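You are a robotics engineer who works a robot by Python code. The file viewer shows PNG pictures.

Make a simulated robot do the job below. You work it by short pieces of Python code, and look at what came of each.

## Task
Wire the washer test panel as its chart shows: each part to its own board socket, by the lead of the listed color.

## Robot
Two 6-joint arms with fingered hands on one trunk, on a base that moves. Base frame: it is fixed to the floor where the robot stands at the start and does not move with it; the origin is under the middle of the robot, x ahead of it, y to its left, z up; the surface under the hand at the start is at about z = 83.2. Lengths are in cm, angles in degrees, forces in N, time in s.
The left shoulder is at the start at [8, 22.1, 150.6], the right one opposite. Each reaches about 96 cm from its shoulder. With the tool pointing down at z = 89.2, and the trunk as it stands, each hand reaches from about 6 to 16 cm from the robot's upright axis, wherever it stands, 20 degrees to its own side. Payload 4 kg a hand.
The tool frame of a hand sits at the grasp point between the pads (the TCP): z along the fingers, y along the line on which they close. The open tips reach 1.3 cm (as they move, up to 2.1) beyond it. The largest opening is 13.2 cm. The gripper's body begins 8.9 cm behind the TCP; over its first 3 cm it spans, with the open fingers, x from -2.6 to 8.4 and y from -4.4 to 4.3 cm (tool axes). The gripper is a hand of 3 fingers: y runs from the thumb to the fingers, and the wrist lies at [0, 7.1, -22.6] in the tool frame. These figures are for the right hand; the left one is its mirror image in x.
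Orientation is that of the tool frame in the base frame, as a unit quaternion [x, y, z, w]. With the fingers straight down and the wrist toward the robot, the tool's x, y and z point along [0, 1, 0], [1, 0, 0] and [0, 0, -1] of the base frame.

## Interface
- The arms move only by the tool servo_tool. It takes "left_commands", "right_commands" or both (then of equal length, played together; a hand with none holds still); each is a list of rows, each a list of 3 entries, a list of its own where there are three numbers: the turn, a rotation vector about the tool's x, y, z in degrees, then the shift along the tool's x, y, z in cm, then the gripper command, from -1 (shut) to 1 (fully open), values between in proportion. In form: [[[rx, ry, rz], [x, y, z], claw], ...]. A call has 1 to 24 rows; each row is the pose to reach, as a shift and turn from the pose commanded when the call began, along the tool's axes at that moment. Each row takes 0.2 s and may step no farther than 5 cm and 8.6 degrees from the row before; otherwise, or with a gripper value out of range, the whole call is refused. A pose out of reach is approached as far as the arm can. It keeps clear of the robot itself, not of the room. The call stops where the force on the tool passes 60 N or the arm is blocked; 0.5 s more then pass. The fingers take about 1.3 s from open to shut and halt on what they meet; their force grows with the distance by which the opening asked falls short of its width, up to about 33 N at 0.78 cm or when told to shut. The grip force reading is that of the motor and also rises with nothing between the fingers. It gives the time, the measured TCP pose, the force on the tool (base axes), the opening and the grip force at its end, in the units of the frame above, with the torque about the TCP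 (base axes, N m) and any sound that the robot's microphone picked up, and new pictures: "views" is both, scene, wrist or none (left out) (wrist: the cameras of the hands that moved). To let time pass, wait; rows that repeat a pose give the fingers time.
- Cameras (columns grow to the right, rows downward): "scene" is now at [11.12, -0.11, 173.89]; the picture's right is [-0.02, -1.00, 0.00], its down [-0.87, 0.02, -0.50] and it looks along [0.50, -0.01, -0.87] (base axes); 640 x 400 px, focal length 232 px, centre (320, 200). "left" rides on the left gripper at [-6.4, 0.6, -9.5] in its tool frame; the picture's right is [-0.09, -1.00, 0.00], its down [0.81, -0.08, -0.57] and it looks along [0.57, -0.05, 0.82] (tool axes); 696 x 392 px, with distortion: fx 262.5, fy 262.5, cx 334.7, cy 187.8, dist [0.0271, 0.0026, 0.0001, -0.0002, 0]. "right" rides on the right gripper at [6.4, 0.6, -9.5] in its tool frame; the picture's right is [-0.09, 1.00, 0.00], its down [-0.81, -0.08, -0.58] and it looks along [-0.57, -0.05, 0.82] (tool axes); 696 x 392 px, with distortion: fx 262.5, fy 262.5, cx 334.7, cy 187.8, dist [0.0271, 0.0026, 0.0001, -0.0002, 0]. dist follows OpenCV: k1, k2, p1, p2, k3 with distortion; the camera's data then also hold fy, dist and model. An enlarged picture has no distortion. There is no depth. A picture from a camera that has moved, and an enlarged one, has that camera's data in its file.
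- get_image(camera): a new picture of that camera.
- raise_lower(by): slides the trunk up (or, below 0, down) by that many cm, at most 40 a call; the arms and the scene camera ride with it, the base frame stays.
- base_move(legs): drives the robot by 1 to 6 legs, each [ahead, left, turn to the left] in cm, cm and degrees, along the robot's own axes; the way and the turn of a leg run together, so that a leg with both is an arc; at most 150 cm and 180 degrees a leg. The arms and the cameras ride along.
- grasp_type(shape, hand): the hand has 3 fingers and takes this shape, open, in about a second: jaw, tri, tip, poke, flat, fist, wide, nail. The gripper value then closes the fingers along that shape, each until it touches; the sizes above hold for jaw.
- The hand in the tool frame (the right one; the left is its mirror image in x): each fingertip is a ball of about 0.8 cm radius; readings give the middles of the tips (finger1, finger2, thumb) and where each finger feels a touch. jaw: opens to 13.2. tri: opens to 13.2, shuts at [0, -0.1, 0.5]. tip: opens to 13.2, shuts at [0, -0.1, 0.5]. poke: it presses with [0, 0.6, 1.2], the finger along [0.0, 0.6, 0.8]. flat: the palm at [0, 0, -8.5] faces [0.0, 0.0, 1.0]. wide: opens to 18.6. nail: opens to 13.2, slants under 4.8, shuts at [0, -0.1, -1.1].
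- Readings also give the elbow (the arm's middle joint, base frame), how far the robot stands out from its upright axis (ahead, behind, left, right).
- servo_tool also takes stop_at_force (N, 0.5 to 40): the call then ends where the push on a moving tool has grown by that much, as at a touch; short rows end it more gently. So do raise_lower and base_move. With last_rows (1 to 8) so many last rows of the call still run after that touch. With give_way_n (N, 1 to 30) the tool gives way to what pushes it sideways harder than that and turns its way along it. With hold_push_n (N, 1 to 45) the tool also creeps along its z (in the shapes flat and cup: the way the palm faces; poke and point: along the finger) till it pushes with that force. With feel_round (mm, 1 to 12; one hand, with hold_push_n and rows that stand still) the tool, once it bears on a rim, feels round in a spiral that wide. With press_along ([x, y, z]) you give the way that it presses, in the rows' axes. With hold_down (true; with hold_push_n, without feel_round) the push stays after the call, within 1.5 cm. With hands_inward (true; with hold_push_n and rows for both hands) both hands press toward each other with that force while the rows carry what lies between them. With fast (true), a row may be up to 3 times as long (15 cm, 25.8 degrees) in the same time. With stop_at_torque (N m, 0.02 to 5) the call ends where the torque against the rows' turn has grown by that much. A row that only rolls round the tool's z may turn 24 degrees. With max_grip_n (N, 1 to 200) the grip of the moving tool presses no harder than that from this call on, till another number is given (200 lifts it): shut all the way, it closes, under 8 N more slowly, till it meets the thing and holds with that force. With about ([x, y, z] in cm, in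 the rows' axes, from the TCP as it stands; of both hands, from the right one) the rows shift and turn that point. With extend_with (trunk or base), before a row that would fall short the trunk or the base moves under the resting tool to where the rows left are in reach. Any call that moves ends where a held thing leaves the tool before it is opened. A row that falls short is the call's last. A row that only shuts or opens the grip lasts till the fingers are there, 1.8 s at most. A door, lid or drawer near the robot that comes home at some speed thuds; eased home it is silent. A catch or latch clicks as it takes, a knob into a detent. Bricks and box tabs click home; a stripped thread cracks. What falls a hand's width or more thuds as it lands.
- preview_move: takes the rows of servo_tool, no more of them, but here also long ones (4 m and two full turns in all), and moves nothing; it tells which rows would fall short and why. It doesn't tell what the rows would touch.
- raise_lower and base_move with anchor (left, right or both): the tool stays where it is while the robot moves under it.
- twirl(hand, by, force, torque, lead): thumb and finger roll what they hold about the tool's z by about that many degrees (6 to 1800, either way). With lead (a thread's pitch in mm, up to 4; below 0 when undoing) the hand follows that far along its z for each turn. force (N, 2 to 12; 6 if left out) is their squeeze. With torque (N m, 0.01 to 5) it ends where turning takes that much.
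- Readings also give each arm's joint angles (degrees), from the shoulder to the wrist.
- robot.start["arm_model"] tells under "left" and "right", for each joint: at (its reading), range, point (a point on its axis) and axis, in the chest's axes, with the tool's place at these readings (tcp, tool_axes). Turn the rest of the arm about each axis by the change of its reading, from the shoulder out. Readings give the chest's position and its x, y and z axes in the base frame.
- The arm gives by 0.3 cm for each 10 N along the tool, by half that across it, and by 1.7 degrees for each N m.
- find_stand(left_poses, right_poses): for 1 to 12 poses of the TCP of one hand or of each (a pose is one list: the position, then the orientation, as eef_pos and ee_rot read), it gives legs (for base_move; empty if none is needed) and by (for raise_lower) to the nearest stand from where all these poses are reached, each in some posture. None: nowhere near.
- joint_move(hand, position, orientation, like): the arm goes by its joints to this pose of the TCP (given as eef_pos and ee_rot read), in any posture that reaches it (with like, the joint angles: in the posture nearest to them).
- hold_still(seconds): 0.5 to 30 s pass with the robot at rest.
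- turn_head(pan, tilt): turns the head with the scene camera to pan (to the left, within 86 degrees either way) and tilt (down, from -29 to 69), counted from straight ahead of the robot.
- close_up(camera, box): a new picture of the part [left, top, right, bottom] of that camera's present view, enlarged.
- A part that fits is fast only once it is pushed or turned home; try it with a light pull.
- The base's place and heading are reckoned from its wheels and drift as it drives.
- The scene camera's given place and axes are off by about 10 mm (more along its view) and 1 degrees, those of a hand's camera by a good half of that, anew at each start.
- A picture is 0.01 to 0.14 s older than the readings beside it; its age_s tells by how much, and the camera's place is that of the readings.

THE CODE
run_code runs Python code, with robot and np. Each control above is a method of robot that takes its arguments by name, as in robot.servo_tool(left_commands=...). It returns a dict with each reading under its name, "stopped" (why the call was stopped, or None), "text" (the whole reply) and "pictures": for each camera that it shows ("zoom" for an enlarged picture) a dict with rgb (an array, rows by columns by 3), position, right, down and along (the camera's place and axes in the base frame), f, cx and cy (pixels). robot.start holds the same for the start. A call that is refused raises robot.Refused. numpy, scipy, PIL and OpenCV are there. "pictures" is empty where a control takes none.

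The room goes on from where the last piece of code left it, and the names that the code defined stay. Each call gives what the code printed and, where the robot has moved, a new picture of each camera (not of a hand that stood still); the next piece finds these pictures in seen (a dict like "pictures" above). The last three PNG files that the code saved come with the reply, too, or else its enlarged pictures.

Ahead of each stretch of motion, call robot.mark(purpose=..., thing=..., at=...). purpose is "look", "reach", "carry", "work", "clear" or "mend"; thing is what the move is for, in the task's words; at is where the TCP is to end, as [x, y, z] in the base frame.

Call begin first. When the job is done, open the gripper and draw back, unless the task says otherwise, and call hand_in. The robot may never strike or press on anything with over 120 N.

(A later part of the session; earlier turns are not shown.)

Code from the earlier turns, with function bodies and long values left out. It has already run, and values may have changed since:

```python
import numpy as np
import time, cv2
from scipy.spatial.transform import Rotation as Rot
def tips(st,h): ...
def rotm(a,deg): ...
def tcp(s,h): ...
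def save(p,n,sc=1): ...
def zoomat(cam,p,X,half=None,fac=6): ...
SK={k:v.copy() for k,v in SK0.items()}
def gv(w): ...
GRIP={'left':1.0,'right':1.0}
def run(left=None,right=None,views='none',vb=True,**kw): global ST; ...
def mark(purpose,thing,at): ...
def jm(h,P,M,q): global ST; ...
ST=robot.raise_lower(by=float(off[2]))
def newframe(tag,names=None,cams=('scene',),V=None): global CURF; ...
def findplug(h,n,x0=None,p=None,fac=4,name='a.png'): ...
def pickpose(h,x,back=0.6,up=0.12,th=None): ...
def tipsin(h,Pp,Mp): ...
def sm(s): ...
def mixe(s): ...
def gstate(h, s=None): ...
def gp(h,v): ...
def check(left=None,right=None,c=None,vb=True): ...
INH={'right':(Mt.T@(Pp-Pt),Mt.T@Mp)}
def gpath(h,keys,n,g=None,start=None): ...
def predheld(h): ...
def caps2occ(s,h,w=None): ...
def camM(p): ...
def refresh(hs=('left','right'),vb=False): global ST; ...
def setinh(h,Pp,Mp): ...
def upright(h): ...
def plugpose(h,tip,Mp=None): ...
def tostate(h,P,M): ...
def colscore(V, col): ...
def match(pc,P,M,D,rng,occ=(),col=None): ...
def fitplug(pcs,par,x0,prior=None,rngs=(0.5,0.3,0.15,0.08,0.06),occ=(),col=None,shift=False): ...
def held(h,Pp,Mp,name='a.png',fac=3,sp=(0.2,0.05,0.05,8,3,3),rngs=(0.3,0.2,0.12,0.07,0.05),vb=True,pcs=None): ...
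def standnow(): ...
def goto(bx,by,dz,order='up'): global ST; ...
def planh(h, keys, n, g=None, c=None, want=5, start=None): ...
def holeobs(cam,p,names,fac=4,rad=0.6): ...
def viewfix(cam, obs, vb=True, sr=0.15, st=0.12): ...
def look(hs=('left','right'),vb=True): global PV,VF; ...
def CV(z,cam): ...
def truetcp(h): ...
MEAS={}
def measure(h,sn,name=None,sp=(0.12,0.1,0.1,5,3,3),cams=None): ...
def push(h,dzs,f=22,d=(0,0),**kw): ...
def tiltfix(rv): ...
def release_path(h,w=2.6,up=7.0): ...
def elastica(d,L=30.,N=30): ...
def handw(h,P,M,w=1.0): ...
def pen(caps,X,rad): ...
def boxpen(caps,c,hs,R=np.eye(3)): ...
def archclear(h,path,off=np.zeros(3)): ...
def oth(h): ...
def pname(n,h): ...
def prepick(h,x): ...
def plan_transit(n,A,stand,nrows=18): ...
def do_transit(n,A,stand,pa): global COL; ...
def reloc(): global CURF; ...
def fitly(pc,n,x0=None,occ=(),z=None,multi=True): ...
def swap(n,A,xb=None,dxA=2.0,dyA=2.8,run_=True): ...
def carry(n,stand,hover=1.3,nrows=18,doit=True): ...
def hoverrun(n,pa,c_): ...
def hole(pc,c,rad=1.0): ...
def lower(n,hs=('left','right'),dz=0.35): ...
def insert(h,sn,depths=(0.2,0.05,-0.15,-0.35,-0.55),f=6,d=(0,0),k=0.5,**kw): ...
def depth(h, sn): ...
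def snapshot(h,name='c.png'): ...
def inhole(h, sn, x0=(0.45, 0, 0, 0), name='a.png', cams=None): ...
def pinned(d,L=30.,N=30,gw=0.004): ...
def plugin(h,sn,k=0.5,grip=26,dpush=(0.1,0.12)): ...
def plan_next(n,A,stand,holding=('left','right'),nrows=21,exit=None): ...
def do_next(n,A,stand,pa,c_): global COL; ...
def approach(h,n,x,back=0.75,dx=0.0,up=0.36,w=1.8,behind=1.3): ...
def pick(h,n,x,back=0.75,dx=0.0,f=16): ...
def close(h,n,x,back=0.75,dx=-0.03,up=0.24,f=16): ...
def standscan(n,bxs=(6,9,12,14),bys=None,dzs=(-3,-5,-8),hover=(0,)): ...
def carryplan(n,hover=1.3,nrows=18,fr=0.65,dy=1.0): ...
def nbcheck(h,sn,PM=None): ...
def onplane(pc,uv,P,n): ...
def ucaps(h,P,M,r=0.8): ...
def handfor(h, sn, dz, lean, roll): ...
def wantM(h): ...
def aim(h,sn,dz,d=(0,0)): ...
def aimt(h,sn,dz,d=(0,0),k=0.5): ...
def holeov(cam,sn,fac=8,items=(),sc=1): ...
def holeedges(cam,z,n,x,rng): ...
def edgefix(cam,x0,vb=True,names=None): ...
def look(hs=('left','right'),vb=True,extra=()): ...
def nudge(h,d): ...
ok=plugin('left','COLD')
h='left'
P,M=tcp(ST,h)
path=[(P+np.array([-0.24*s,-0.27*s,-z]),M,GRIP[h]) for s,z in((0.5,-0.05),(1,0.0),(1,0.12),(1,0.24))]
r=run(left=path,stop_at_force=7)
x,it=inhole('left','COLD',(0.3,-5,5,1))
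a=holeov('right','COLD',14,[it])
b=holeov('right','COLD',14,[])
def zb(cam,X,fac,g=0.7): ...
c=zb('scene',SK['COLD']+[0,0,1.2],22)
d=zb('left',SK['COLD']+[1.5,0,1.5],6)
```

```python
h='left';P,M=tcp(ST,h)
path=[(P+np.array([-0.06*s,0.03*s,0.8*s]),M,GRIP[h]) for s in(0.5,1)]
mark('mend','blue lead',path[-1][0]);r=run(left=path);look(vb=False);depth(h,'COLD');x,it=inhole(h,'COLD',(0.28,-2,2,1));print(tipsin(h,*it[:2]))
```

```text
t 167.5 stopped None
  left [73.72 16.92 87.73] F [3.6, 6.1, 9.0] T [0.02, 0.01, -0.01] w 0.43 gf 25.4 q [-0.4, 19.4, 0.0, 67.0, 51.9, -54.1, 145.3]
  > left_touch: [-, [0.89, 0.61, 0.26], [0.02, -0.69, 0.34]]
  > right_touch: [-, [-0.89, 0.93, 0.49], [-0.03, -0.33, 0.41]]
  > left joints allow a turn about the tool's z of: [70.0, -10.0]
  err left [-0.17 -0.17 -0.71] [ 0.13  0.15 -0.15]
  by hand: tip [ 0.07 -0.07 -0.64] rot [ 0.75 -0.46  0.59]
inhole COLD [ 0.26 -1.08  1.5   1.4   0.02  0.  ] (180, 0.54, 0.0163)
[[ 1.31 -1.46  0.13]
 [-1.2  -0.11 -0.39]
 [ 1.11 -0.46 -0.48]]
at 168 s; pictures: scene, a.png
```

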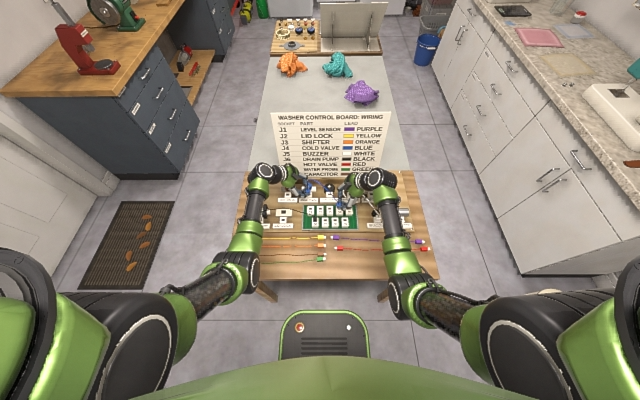

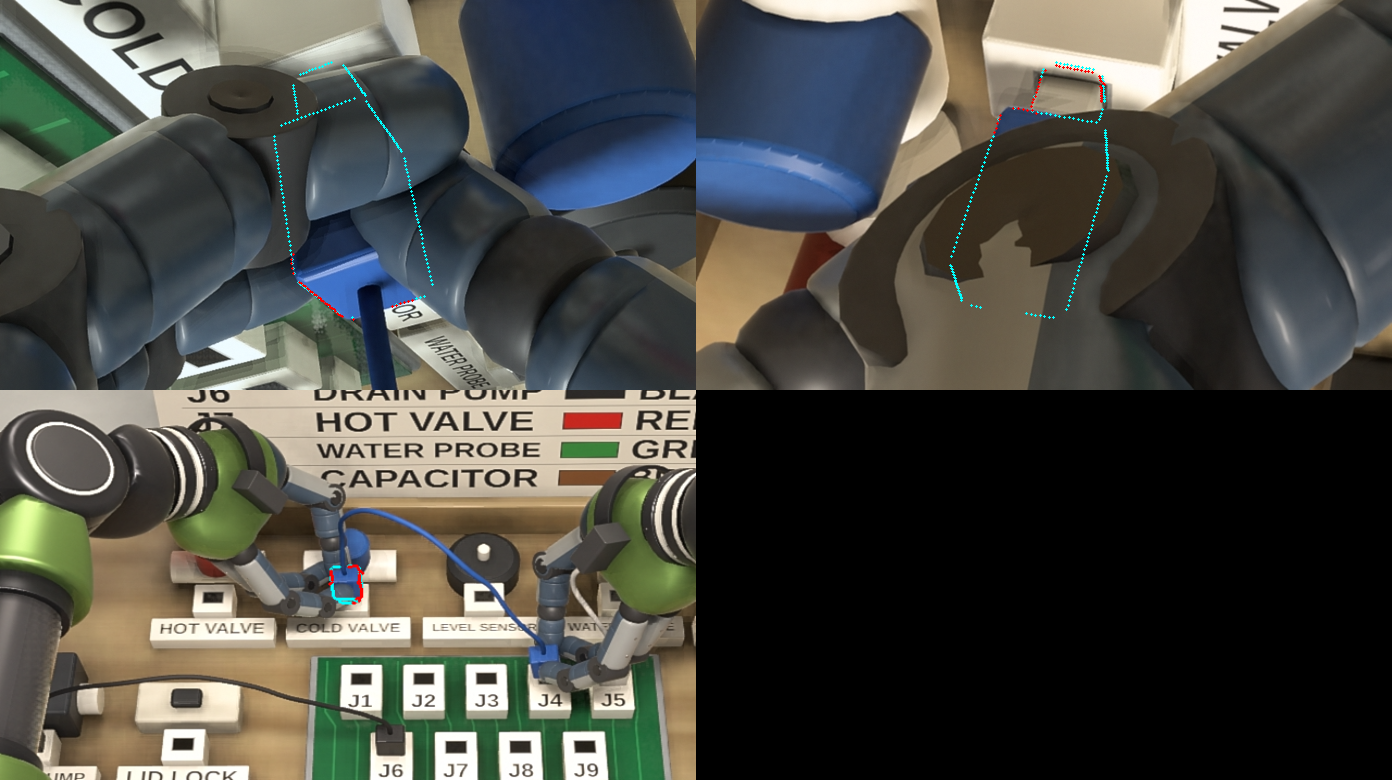

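```python
h='left';P,M=tcp(ST,h)
path=[(P+np.array(d),M,GRIP[h]) for d in([0.1,0.17,0.12],[0.15,0.27,0.1],[0.15,0.27,-0.08])]
mark('mend','blue lead',path[-1][0]);r=run(left=path,stop_at_force=6);look(vb=False);depth(h,'COLD');x,it=inhole(h,'COLD',(0.35,-1,1,1));print(tipsin(h,*it[:2]))
```

```text
t 168.5 stopped None
  left [73.76 17.   87.55] F [0.0, 3.7, 9.3] T [-0.09, 0.04, -0.01] w 0.42 gf 26.1 q [-0.2, 19.8, 0.0, 66.2, 52.3, -54.2, 144.8]
  > left_touch: [-, [0.84, 0.6, 0.38], [-0.12, -0.65, 0.31]]
  > right_touch: [-, [-0.9, 0.93, 0.53], [-0.07, -0.41, 0.34]]
  > left joints allow a turn about the tool's z of: [70.0, -10.0]
  err left [-0.17 -0.17 -0.13] [-0.19  0.19 -0.12]
  by hand: tip [ 0.11  0.08 -0.72] rot [ 0.48 -0.26  0.51]
inhole COLD [ 0.34 -3.58  2.85  1.65  0.01  0.  ] (180, 0.71, 0.0074)
[[ 1.33 -1.55  0.09]
 [-1.2  -0.19 -0.32]
 [ 1.12 -0.53 -0.48]]
at 169 s; pictures: scene, a.png
```

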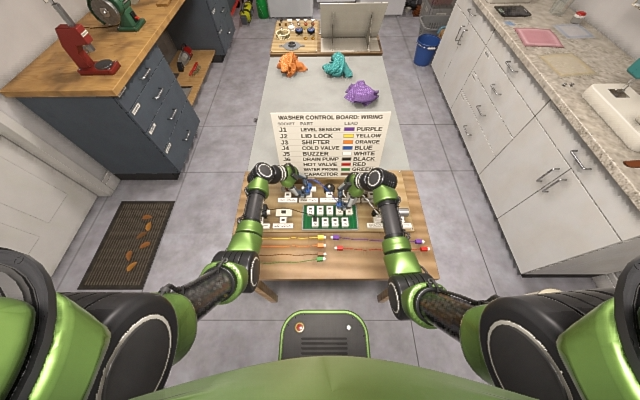

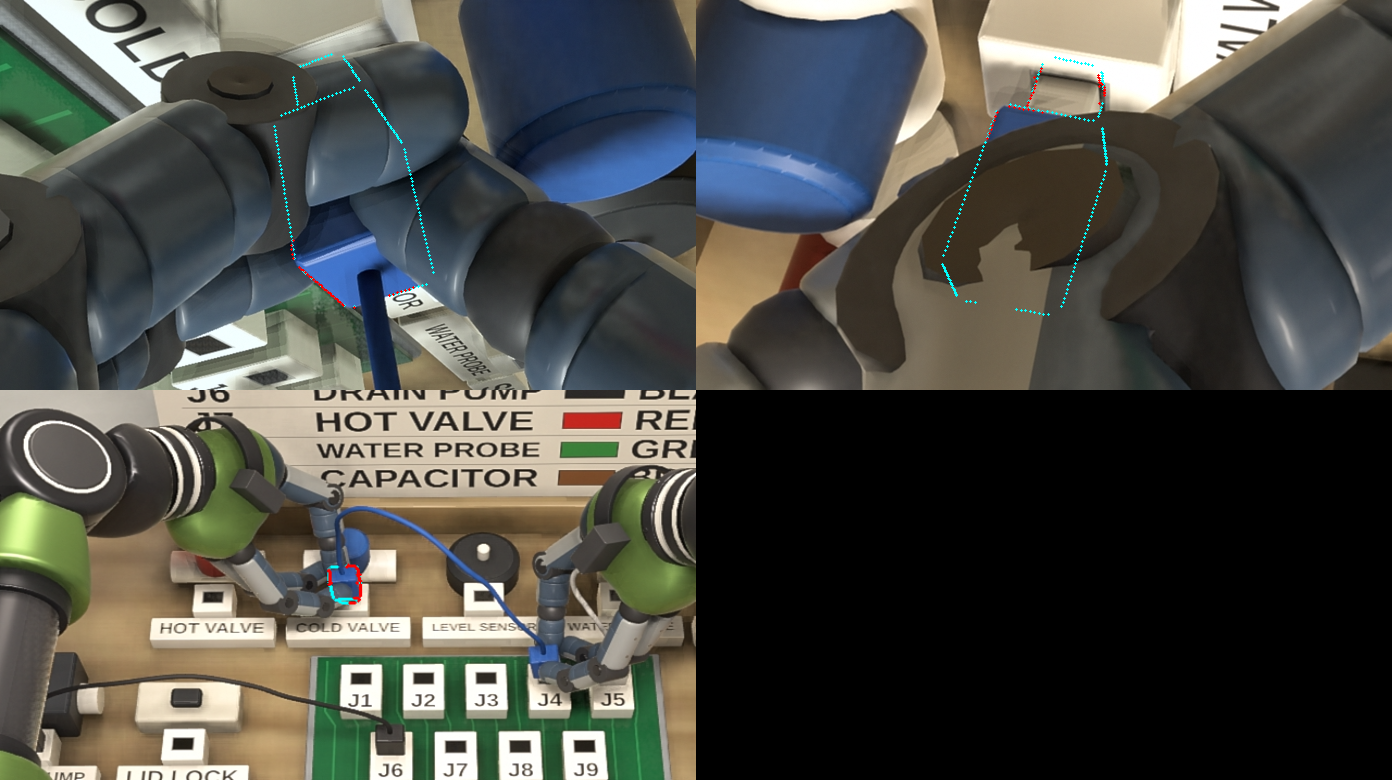

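```python
h='left';P,M=tcp(ST,h)
path=[(P+np.array(d),M,GRIP[h]) for d in([0,0.03,0.3],[0.02,0.06,0.55])]
mark('mend','blue lead',path[-1][0]);r=run(left=path);look(vb=True,extra=['COLD']);depth(h,'COLD');x,it=inhole(h,'COLD',(0.15,-2,1,1));print(tipsin(h,*it[:2]))
MEAS[h]=it[:2];nudge(h,[0,0,0]);measure(h,'COLD',sp=(0.05,0.05,0.1,3,2,2),name='b.png')
```

```text
t 169.3 stopped None
  left [73.79 16.99 87.79] F [0.5, 1.8, 1.2] T [0.0, -0.03, -0.03] w 0.37 gf 25.6 q [-0.2, 19.5, 0.0, 67.0, 51.8, -54.6, 145.4]
  > left_touch: [-, [0.92, 0.58, 0.42], [-0.04, -0.71, 0.37]]
  > right_touch: [-, [-0.88, 0.91, 0.48], [-0.15, -0.36, 0.41]]
  > left joints allow a turn about the tool's z of: [80.0, -10.0]
  err left [-0.06 -0.15 -0.38] [0.14 0.08 0.04]
left edgefix [-0.05  0.06 -0.01  0.08  0.05 -0.  ] {'J3': 25} med 0.003
right edgefix [-0.02 -0.1  -0.04 -0.04  0.02  0.09] {'LEVEL': 36, 'J1': 13, 'J4': 20, 'J9': 36, 'COLD': 12} med 0.005
  by hand: tip [ 0.    0.02 -0.65] rot [ 0.73 -0.18  0.46]
inhole COLD [ 0.32 -4.01  0.82  1.99  0.01  0.02] (167, 0.69, 0.0062)
[[ 1.23 -1.48  0.08]
 [-1.29 -0.14 -0.4 ]
 [ 0.94 -0.4  -0.43]]
held left [-0.   -0.01  0.   -0.06  0.18 -0.03] (168, 0.65, 0.0081) sd [0.01 0.01 0.01 0.48 0.41 0.65]
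   left COLD tip err [ 0.01  0.01 -0.32] rot [-4.07  0.64  2.03] pts [35, 38, 95]
at 169 s; pictures: scene, a.png, b.png
```

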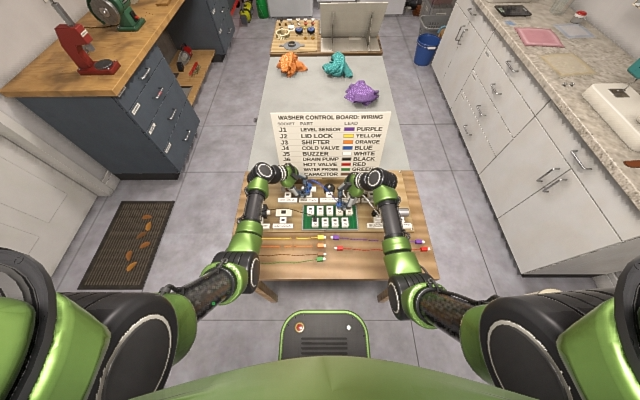

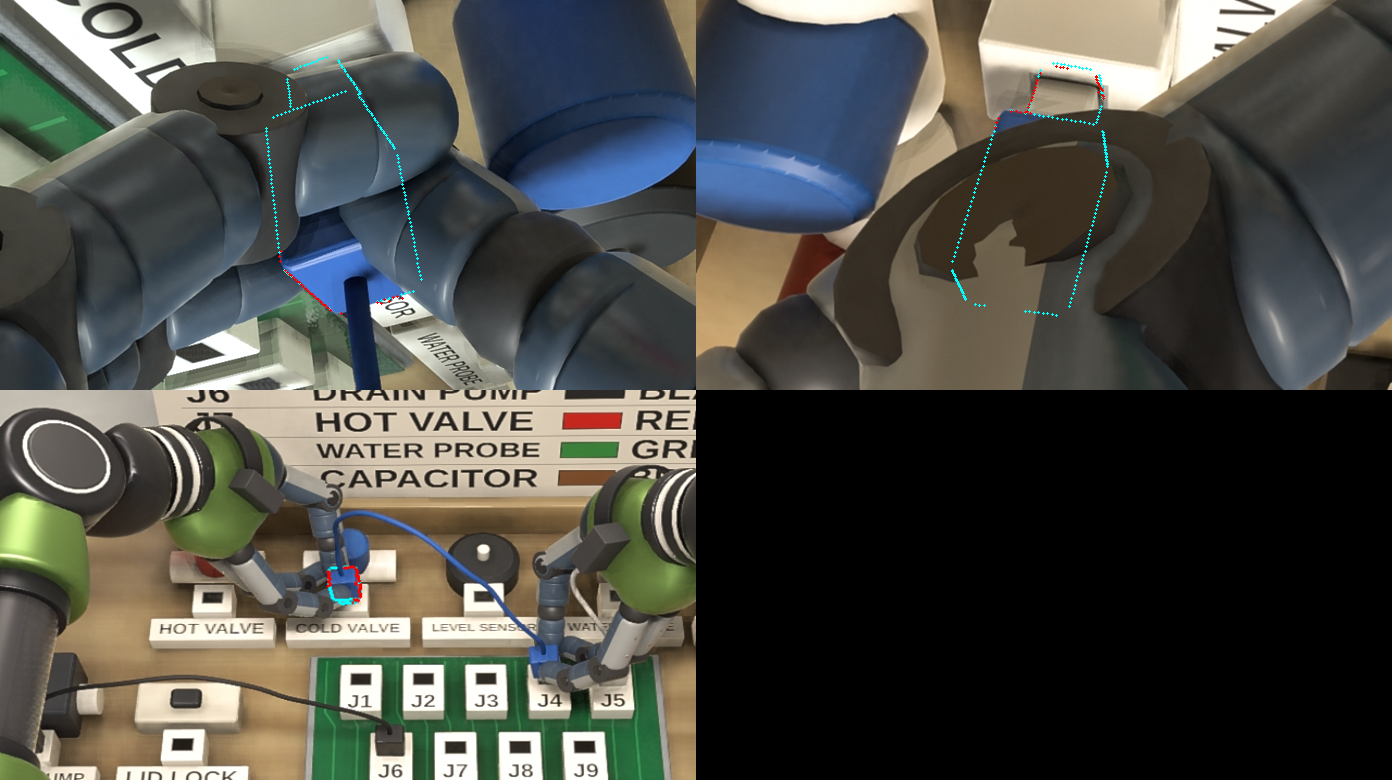

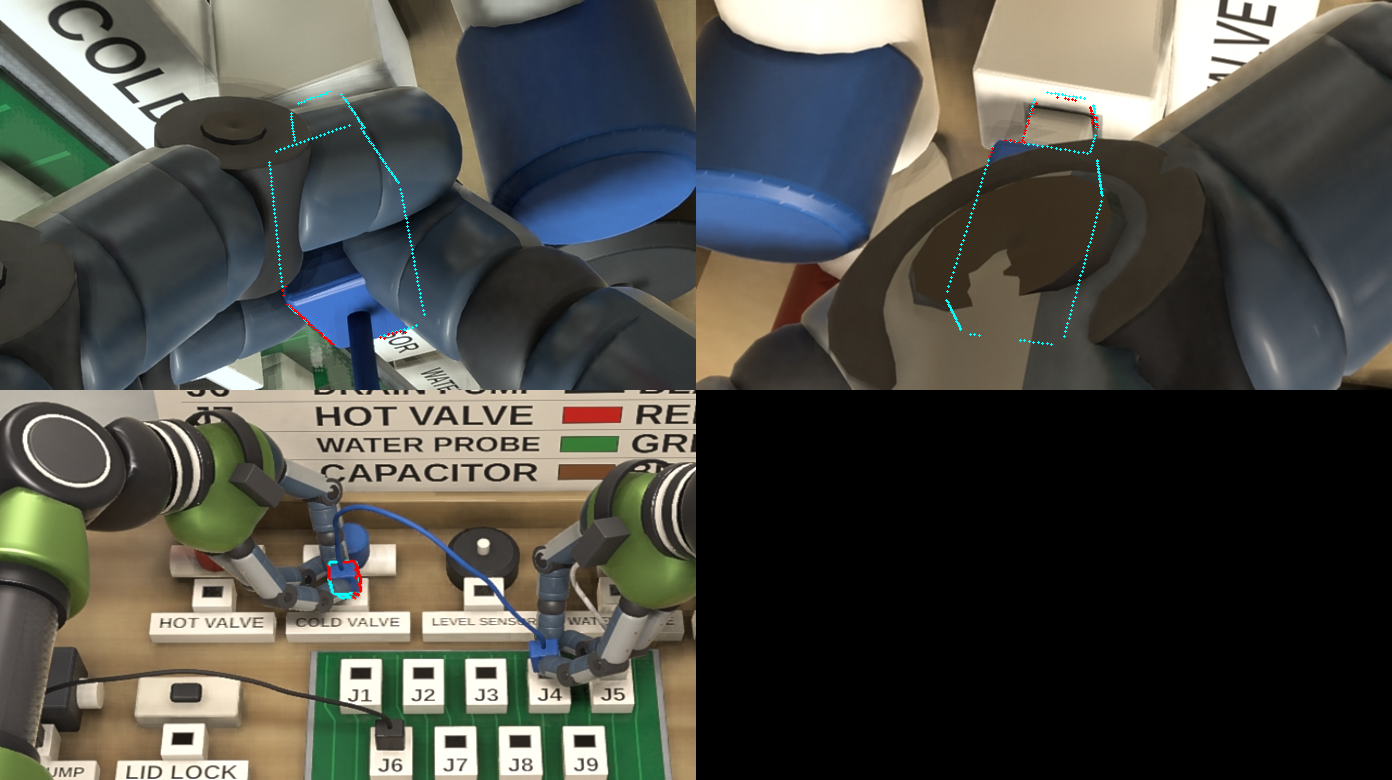

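```python
def pinchc(h):
    T=tips(ST,h);lo=T[1] ;return (lo+T[2])/2
def rotabout(P,M,R,c): return c+R@(P-c),R@M
h='left';P,M=tcp(ST,h);Pt,Mt=truetcp(h);tip=SK['COLD']+[0,0,-0.25]+(P-Pt);pc_=pinchc(h);print(pc_-tip,tips(ST,h)-tip)
path=[]
for s,s2,dz in((0.5,0,0.05),(1,0.4,0.05),(1,1,0),(1,1,-0.15),(1,1,-0.3),(1,1,-0.45)):
    R=Rot.from_rotvec(np.radians([4.3*s,-0.5*s,-1.5*s])).as_matrix();P1,M1=rotabout(P,M,R,tip);c=tip+R@(pc_-tip)
    P1,M1=rotabout(P1,M1,rotm([1,0,0],2.8*s2),c);path.append((P1+[0,0,dz],M1,GRIP[h]))
mark('mend','blue lead',path[-1][0]);r=run(left=path,stop_at_force=6);look(vb=False);depth(h,'COLD');x,it=inhole(h,'COLD',(0.5,0,0,0));print(tipsin(h,*it[:2]))
```

```text
[-0.07  0.4   2.5 ] [[ 1.29  1.62  1.89]
 [-1.18  0.22  2.51]
 [ 1.04  0.57  2.48]]
t 171.3 stopped stopped in row 6 (left hand): the force on the tool changed by as much as was asked; the commanded pose now lies on the row's line, as far along as the tool got
  left [73.75 16.71 87.77] F [0.3, 0.3, 1.3] T [0.01, -0.01, -0.02] w 0.36 gf 25.9 q [-3.1, 19.3, 0.0, 70.0, 42.7, -54.8, 149.2]
  > left_touch: [-, [0.91, 0.54, 0.4], [0.01, -0.67, 0.39]]
  > right_touch: [-, [-0.9, 0.91, 0.5], [-0.09, -0.4, 0.45]]
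  > left joints allow a turn about the tool's z of: [90.0, -10.0]
  > stopped in row 6 (left hand): the force on the tool changed by as much as was asked; the commanded pose now lies on the row's line, as far along as the tool got
  err left [ 0.09 -0.13  0.43] [-0.28 -0.2   0.31]
  by hand: tip [ 0.01  0.   -0.39] rot [2.93 0.09 0.79]
inhole COLD [0.39 3.69 0.53 0.77 0.   0.02] (155, 0.71, 0.0063)
[[ 1.32 -1.37  0.06]
 [-1.2  -0.03 -0.43]
 [ 1.03 -0.3  -0.46]]
at 171 s; pictures: scene, left, a.png
```

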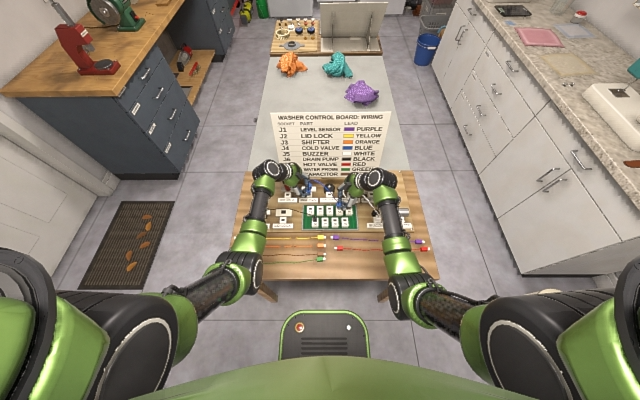

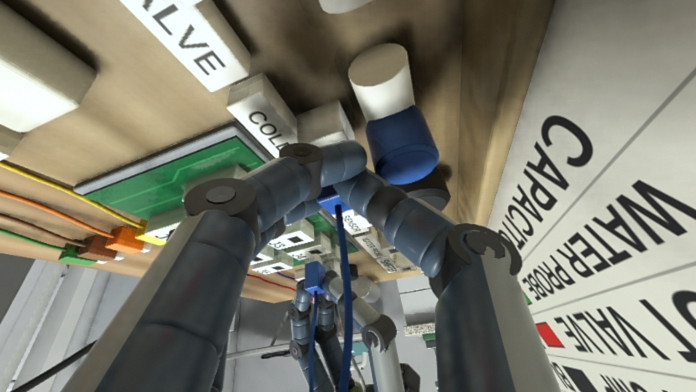

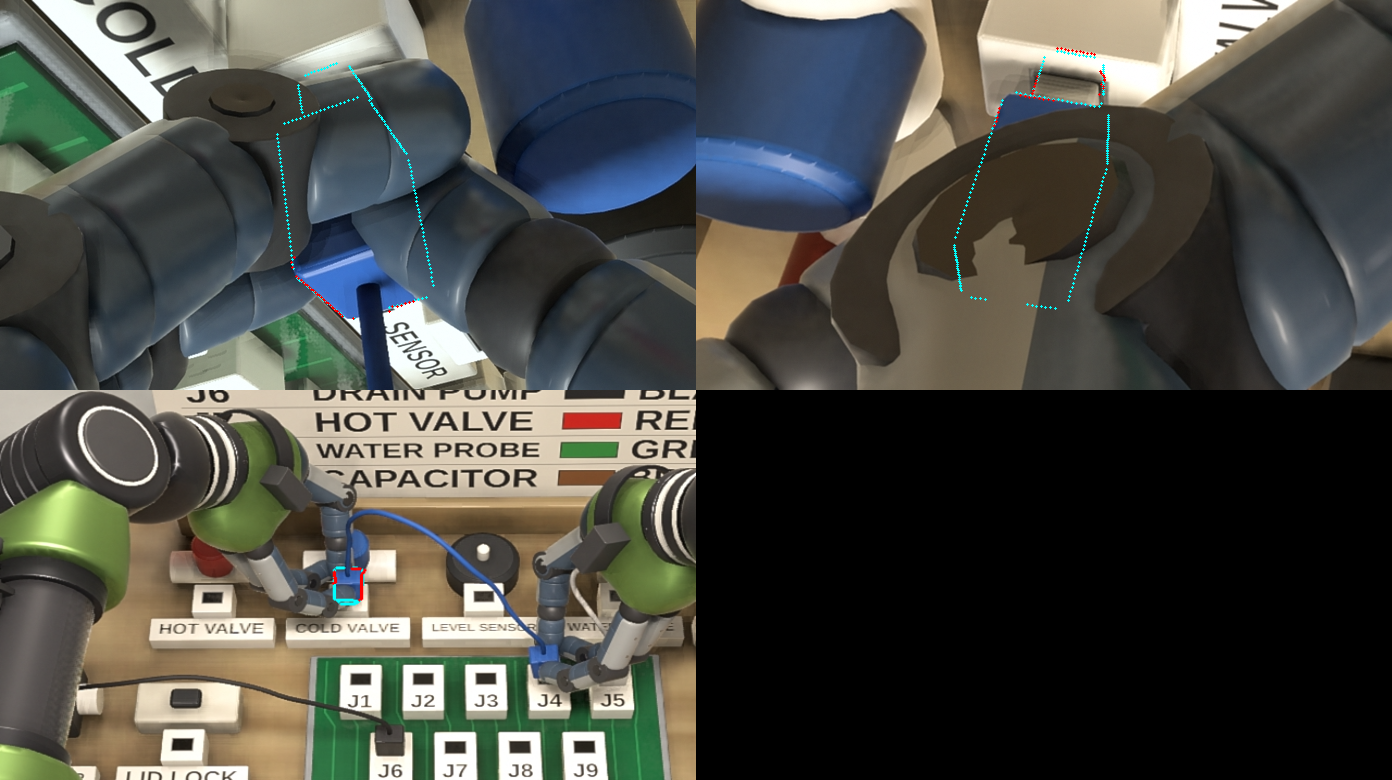

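```python
h='left';r=push(h,np.array([0.15,0.35,0.55,0.75,0.95,1.1,1.25]),f=23,d=(0.0,0.04),max_grip_n=28)
look(vb=False);depth(h,'COLD');x,it=inhole(h,'COLD',(0.9 if 'snap' in r['text'] else 0.5,0,0,0));print(tipsin(h,*it[:2]))
```

```text
t 173.2 stopped None
  left [73.69 16.61 87.28] F [-3.8, 0.6, 16.8] T [-0.14, -0.21, 0.07] w 0.45 gf 28.1 q [-3.0, 19.5, 0.0, 68.5, 44.0, -53.6, 147.6]
  > left_touch: [-, [0.92, 0.6, 0.36], [-0.09, -1.01, 0.38]]
  > right_touch: [-, [-0.87, 0.94, 0.56], [-0.06, -0.38, 0.35]]
  > left joints allow a turn about the tool's z of: [80.0, -10.0]
  err left [-0.06 -0.05  0.78] [-0.63 -0.71  0.  ]
  by hand: tip [ 0.05 -0.01 -0.75] rot [ 2.49 -0.64  0.89]
inhole COLD [ 0.68  3.13 -0.28  0.71  0.    0.01] (137, 0.82, 0.0049)
[[ 1.45 -1.49  0.09]
 [-1.16 -0.13 -0.39]
 [ 1.03 -0.43 -0.48]]
at 173 s; pictures: scene, left, a.png
```

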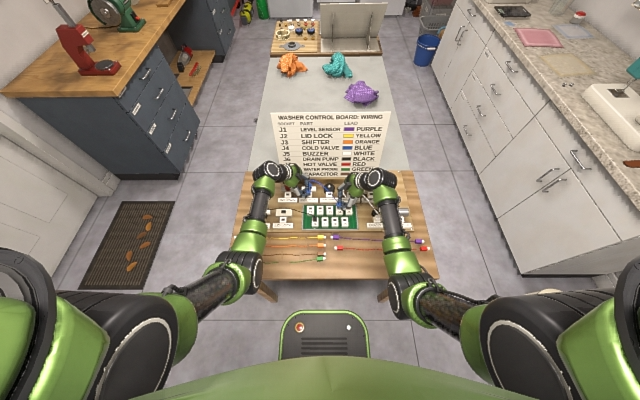

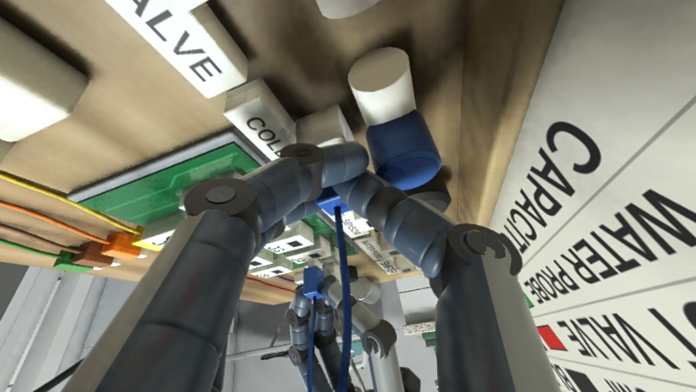

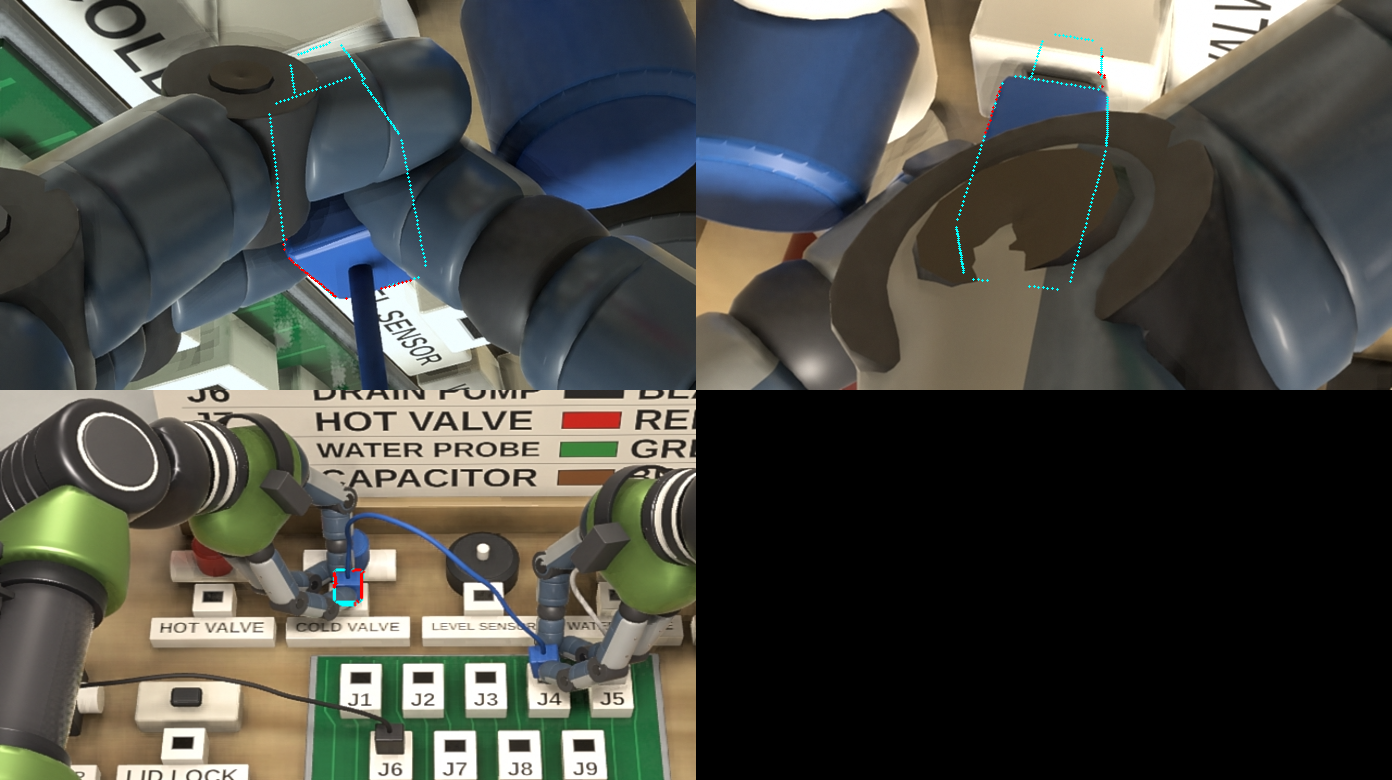

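```python
h='left';P,M=tcp(ST,h)
path=[(P+[0,0,0.5],M,-1),(P+[0,0,0.82],M,-1),(P+[0,0,0.9],M,gv(1.4)),(P+[0,-0.03,1.15],M,gv(1.4)),(P+[0,-0.05,1.27],M,gv(1.4)),(P+[0,-0.05,1.27],M,-1),(P+[0,-0.05,1.27],M,-1)]
mark('mend','blue lead',path[-1][0]);r=run(left=path,max_grip_n=28)
look(vb=False);x,it=inhole(h,'COLD',(0.68,2,0,0));print(tipsin(h,*it[:2]))
```

```text
t 176.3 stopped None
  left [73.72 16.73 87.75] F [1.3, 0.5, -0.7] T [0.01, 0.0, 0.01] w 0.51 gf 12.6 q [-3.2, 19.2, 0.0, 70.2, 42.6, -54.8, 149.2]
  > left_touch: [-, [0.92, 0.77, 0.37], [-0.26, -0.56, 0.22]]
  > right_touch: [-, [-0.87, 0.94, 0.57], [-0.08, -0.43, 0.38]]
  > left joints allow a turn about the tool's z of: [90.0, -10.0]
  err left [-0.03  0.03 -0.95] [ 0.25  0.58 -0.  ]
inhole COLD [ 0.71  4.18 -2.41 -0.18  0.    0.02] (120, 0.78, 0.0097)
[[ 1.2  -1.72 -0.17]
 [-1.14 -0.31 -0.64]
 [ 1.2  -0.47 -0.73]]
at 176 s; pictures: scene, left, a.png
```

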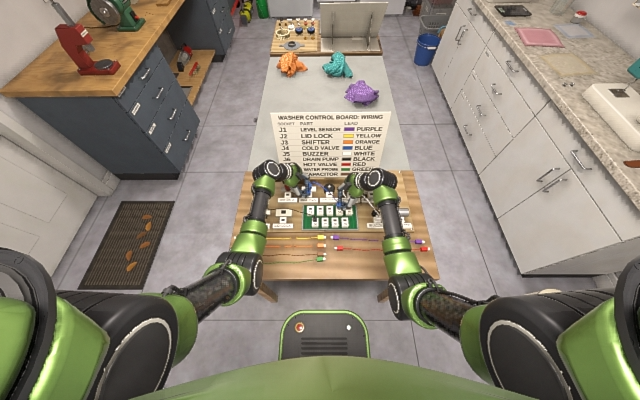

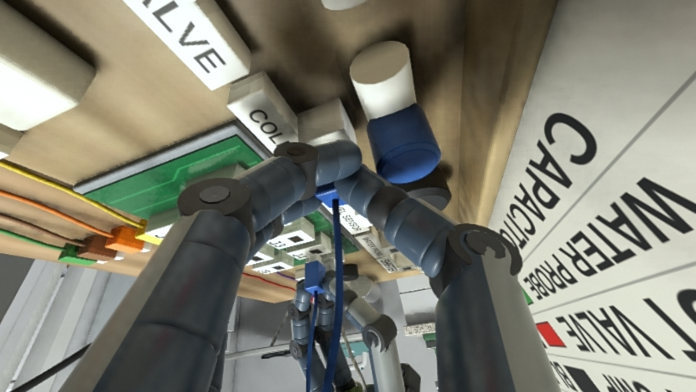

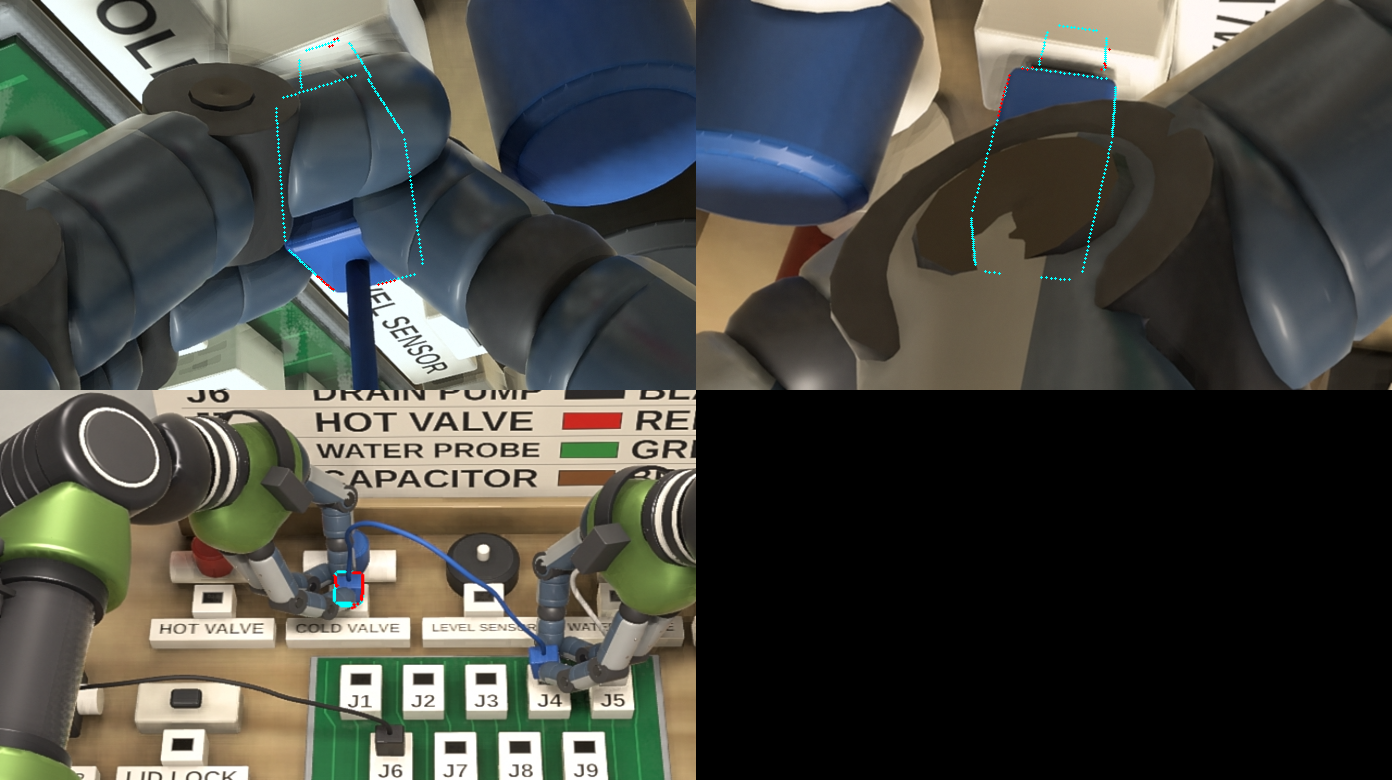

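```python
h='left';r=push(h,np.array([0.15,0.35,0.55,0.75,0.9,1.05,1.15]),f=22,d=(0.0,0.05),max_grip_n=28)
look(vb=False);x,it=inhole(h,'COLD',(0.9 if 'snap' in r['text'] else 0.75,0,0,0));print(tipsin(h,*it[:2]))
```

```text
t 178.1 stopped None
  left [73.72 16.74 87.33] F [-2.7, 0.8, 14.5] T [-0.09, -0.01, -0.03] w 0.51 gf 28.1 q [-3.0, 19.7, 0.0, 68.4, 43.8, -53.8, 147.8]
  > left_touch: [-, [0.91, 0.69, 0.36], [-0.06, -0.69, 0.27]]
  > right_touch: [-, [-0.9, 0.86, 0.47], [-0.01, -0.38, 0.43]]
  > left joints allow a turn about the tool's z of: [80.0, -10.0]
  > heard: snap
  err left [-0.03 -0.04  0.7 ] [-0.45 -0.19 -0.11]
inhole COLD [ 0.89  2.04 -1.16  2.08  0.    0.03] (134, 0.82, 0.0041)
[[ 1.38 -1.49 -0.2 ]
 [-1.21 -0.26 -0.67]
 [ 1.13 -0.41 -0.64]]
at 178 s; pictures: scene, left, a.png
```

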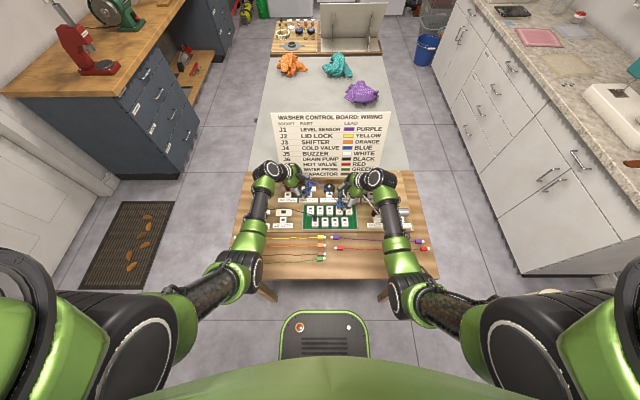

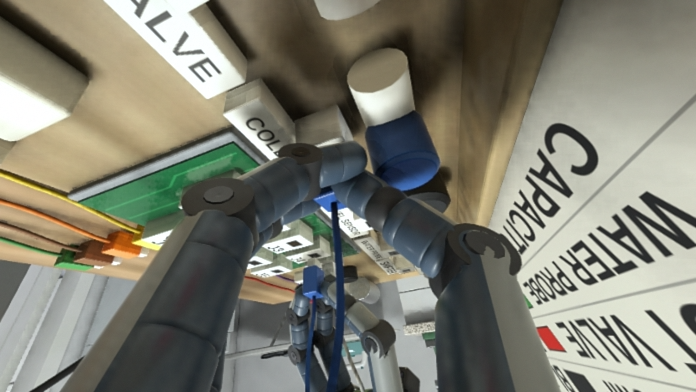

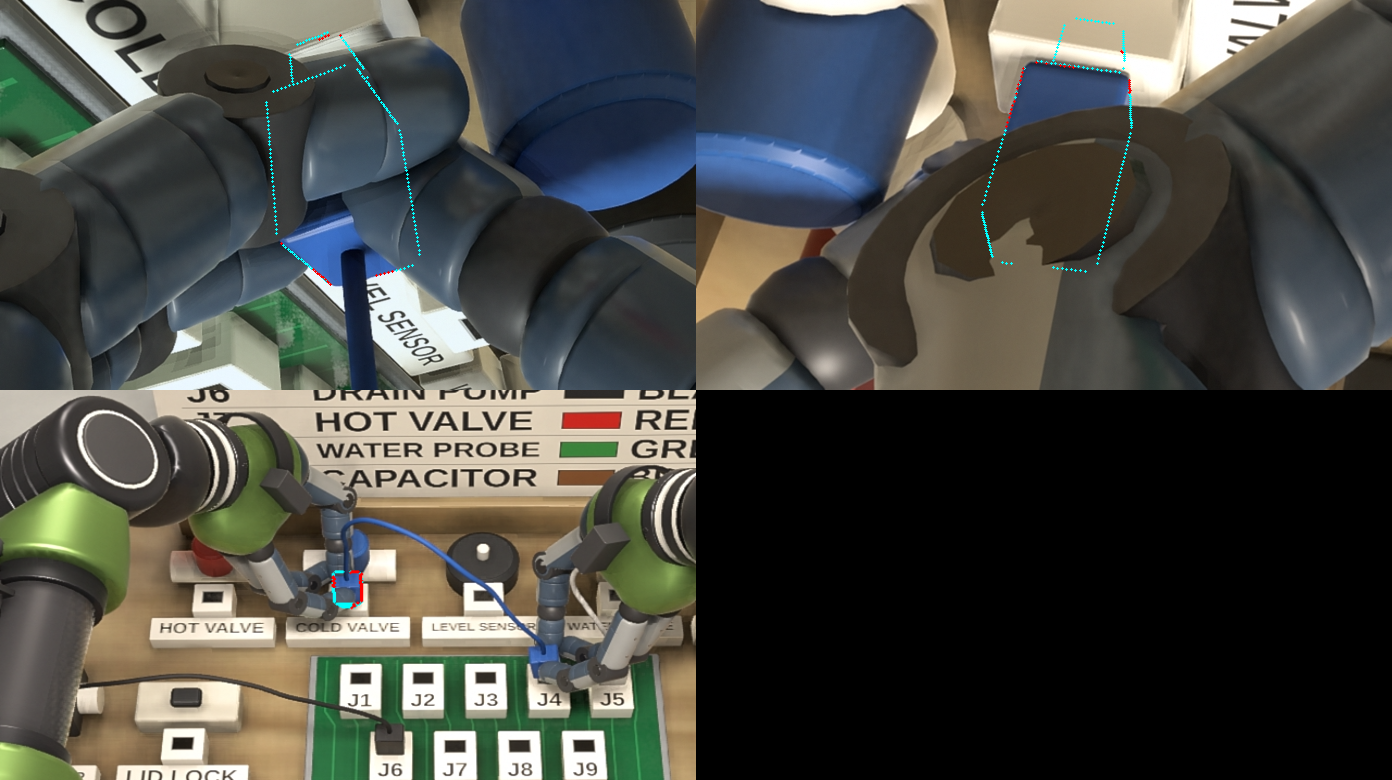

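```python
h='right';look();measure(h,'J4',sp=(0.1,0.1,0.1,3,1.5,1.5))
r=insert(h,'J4',depths=(0.22,0.05,-0.12,-0.26,-0.38),f=5,k=0.7,d=(0,0.0))
look(vb=False);depth(h,'J4');x,it=inhole(h,'J4',(0.3,-8,0,0));print(tipsin(h,*it[:2]))
```

```text
left edgefix [-0.02  0.03  0.01  0.03  0.02  0.05] {'J3': 36, 'LEVEL': 11} med 0.004
right edgefix [-0.05 -0.04 -0.03 -0.17  0.08  0.09] {'LEVEL': 36, 'J1': 12, 'J4': 20, 'J9': 36} med 0.004
held right [ 0.01  0.02 -0.01 -0.14 -0.12  0.84] (229, 0.88, 0.0082) sd [0.01 0.01 0.01 0.47 0.35 0.68]
   right J4 tip err [-0.12  0.03  0.45] rot [-8.7   0.21  1.55] pts [33, 137, 59]
t 179.8 stopped None
  right [67.07  2.4  88.17] F [-0.6, -0.5, 2.6] T [0.04, 0.02, 0.04] w 0.25 gf 16.4 q [-4.7, 11.2, 0.0, 83.0, 36.1, -61.0, 159.2]
  > left_touch: [-, [0.93, 0.77, 0.35], [-0.06, -0.73, 0.32]]
  > right_touch: [-, [-0.97, 0.88, 0.45], [-0.07, -0.35, 0.37]]
  > right joints allow a turn about the tool's z of: [10.0, -110.0]
  err right [0.2  0.03 0.01] [0.43 0.15 0.12]
  by hand: tip [ 0.07  0.01 -0.24] rot [-8.74  0.35  0.64]
inhole J4 [ 0.16 -8.46  0.9  -0.44  0.    0.01] (227, 0.73, 0.0083)
[[ 1.23  1.69  0.04]
 [-1.27  0.29 -0.71]
 [ 1.28  0.41 -0.69]]
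at 180 s; pictures: scene, right, b.png, a.png
```

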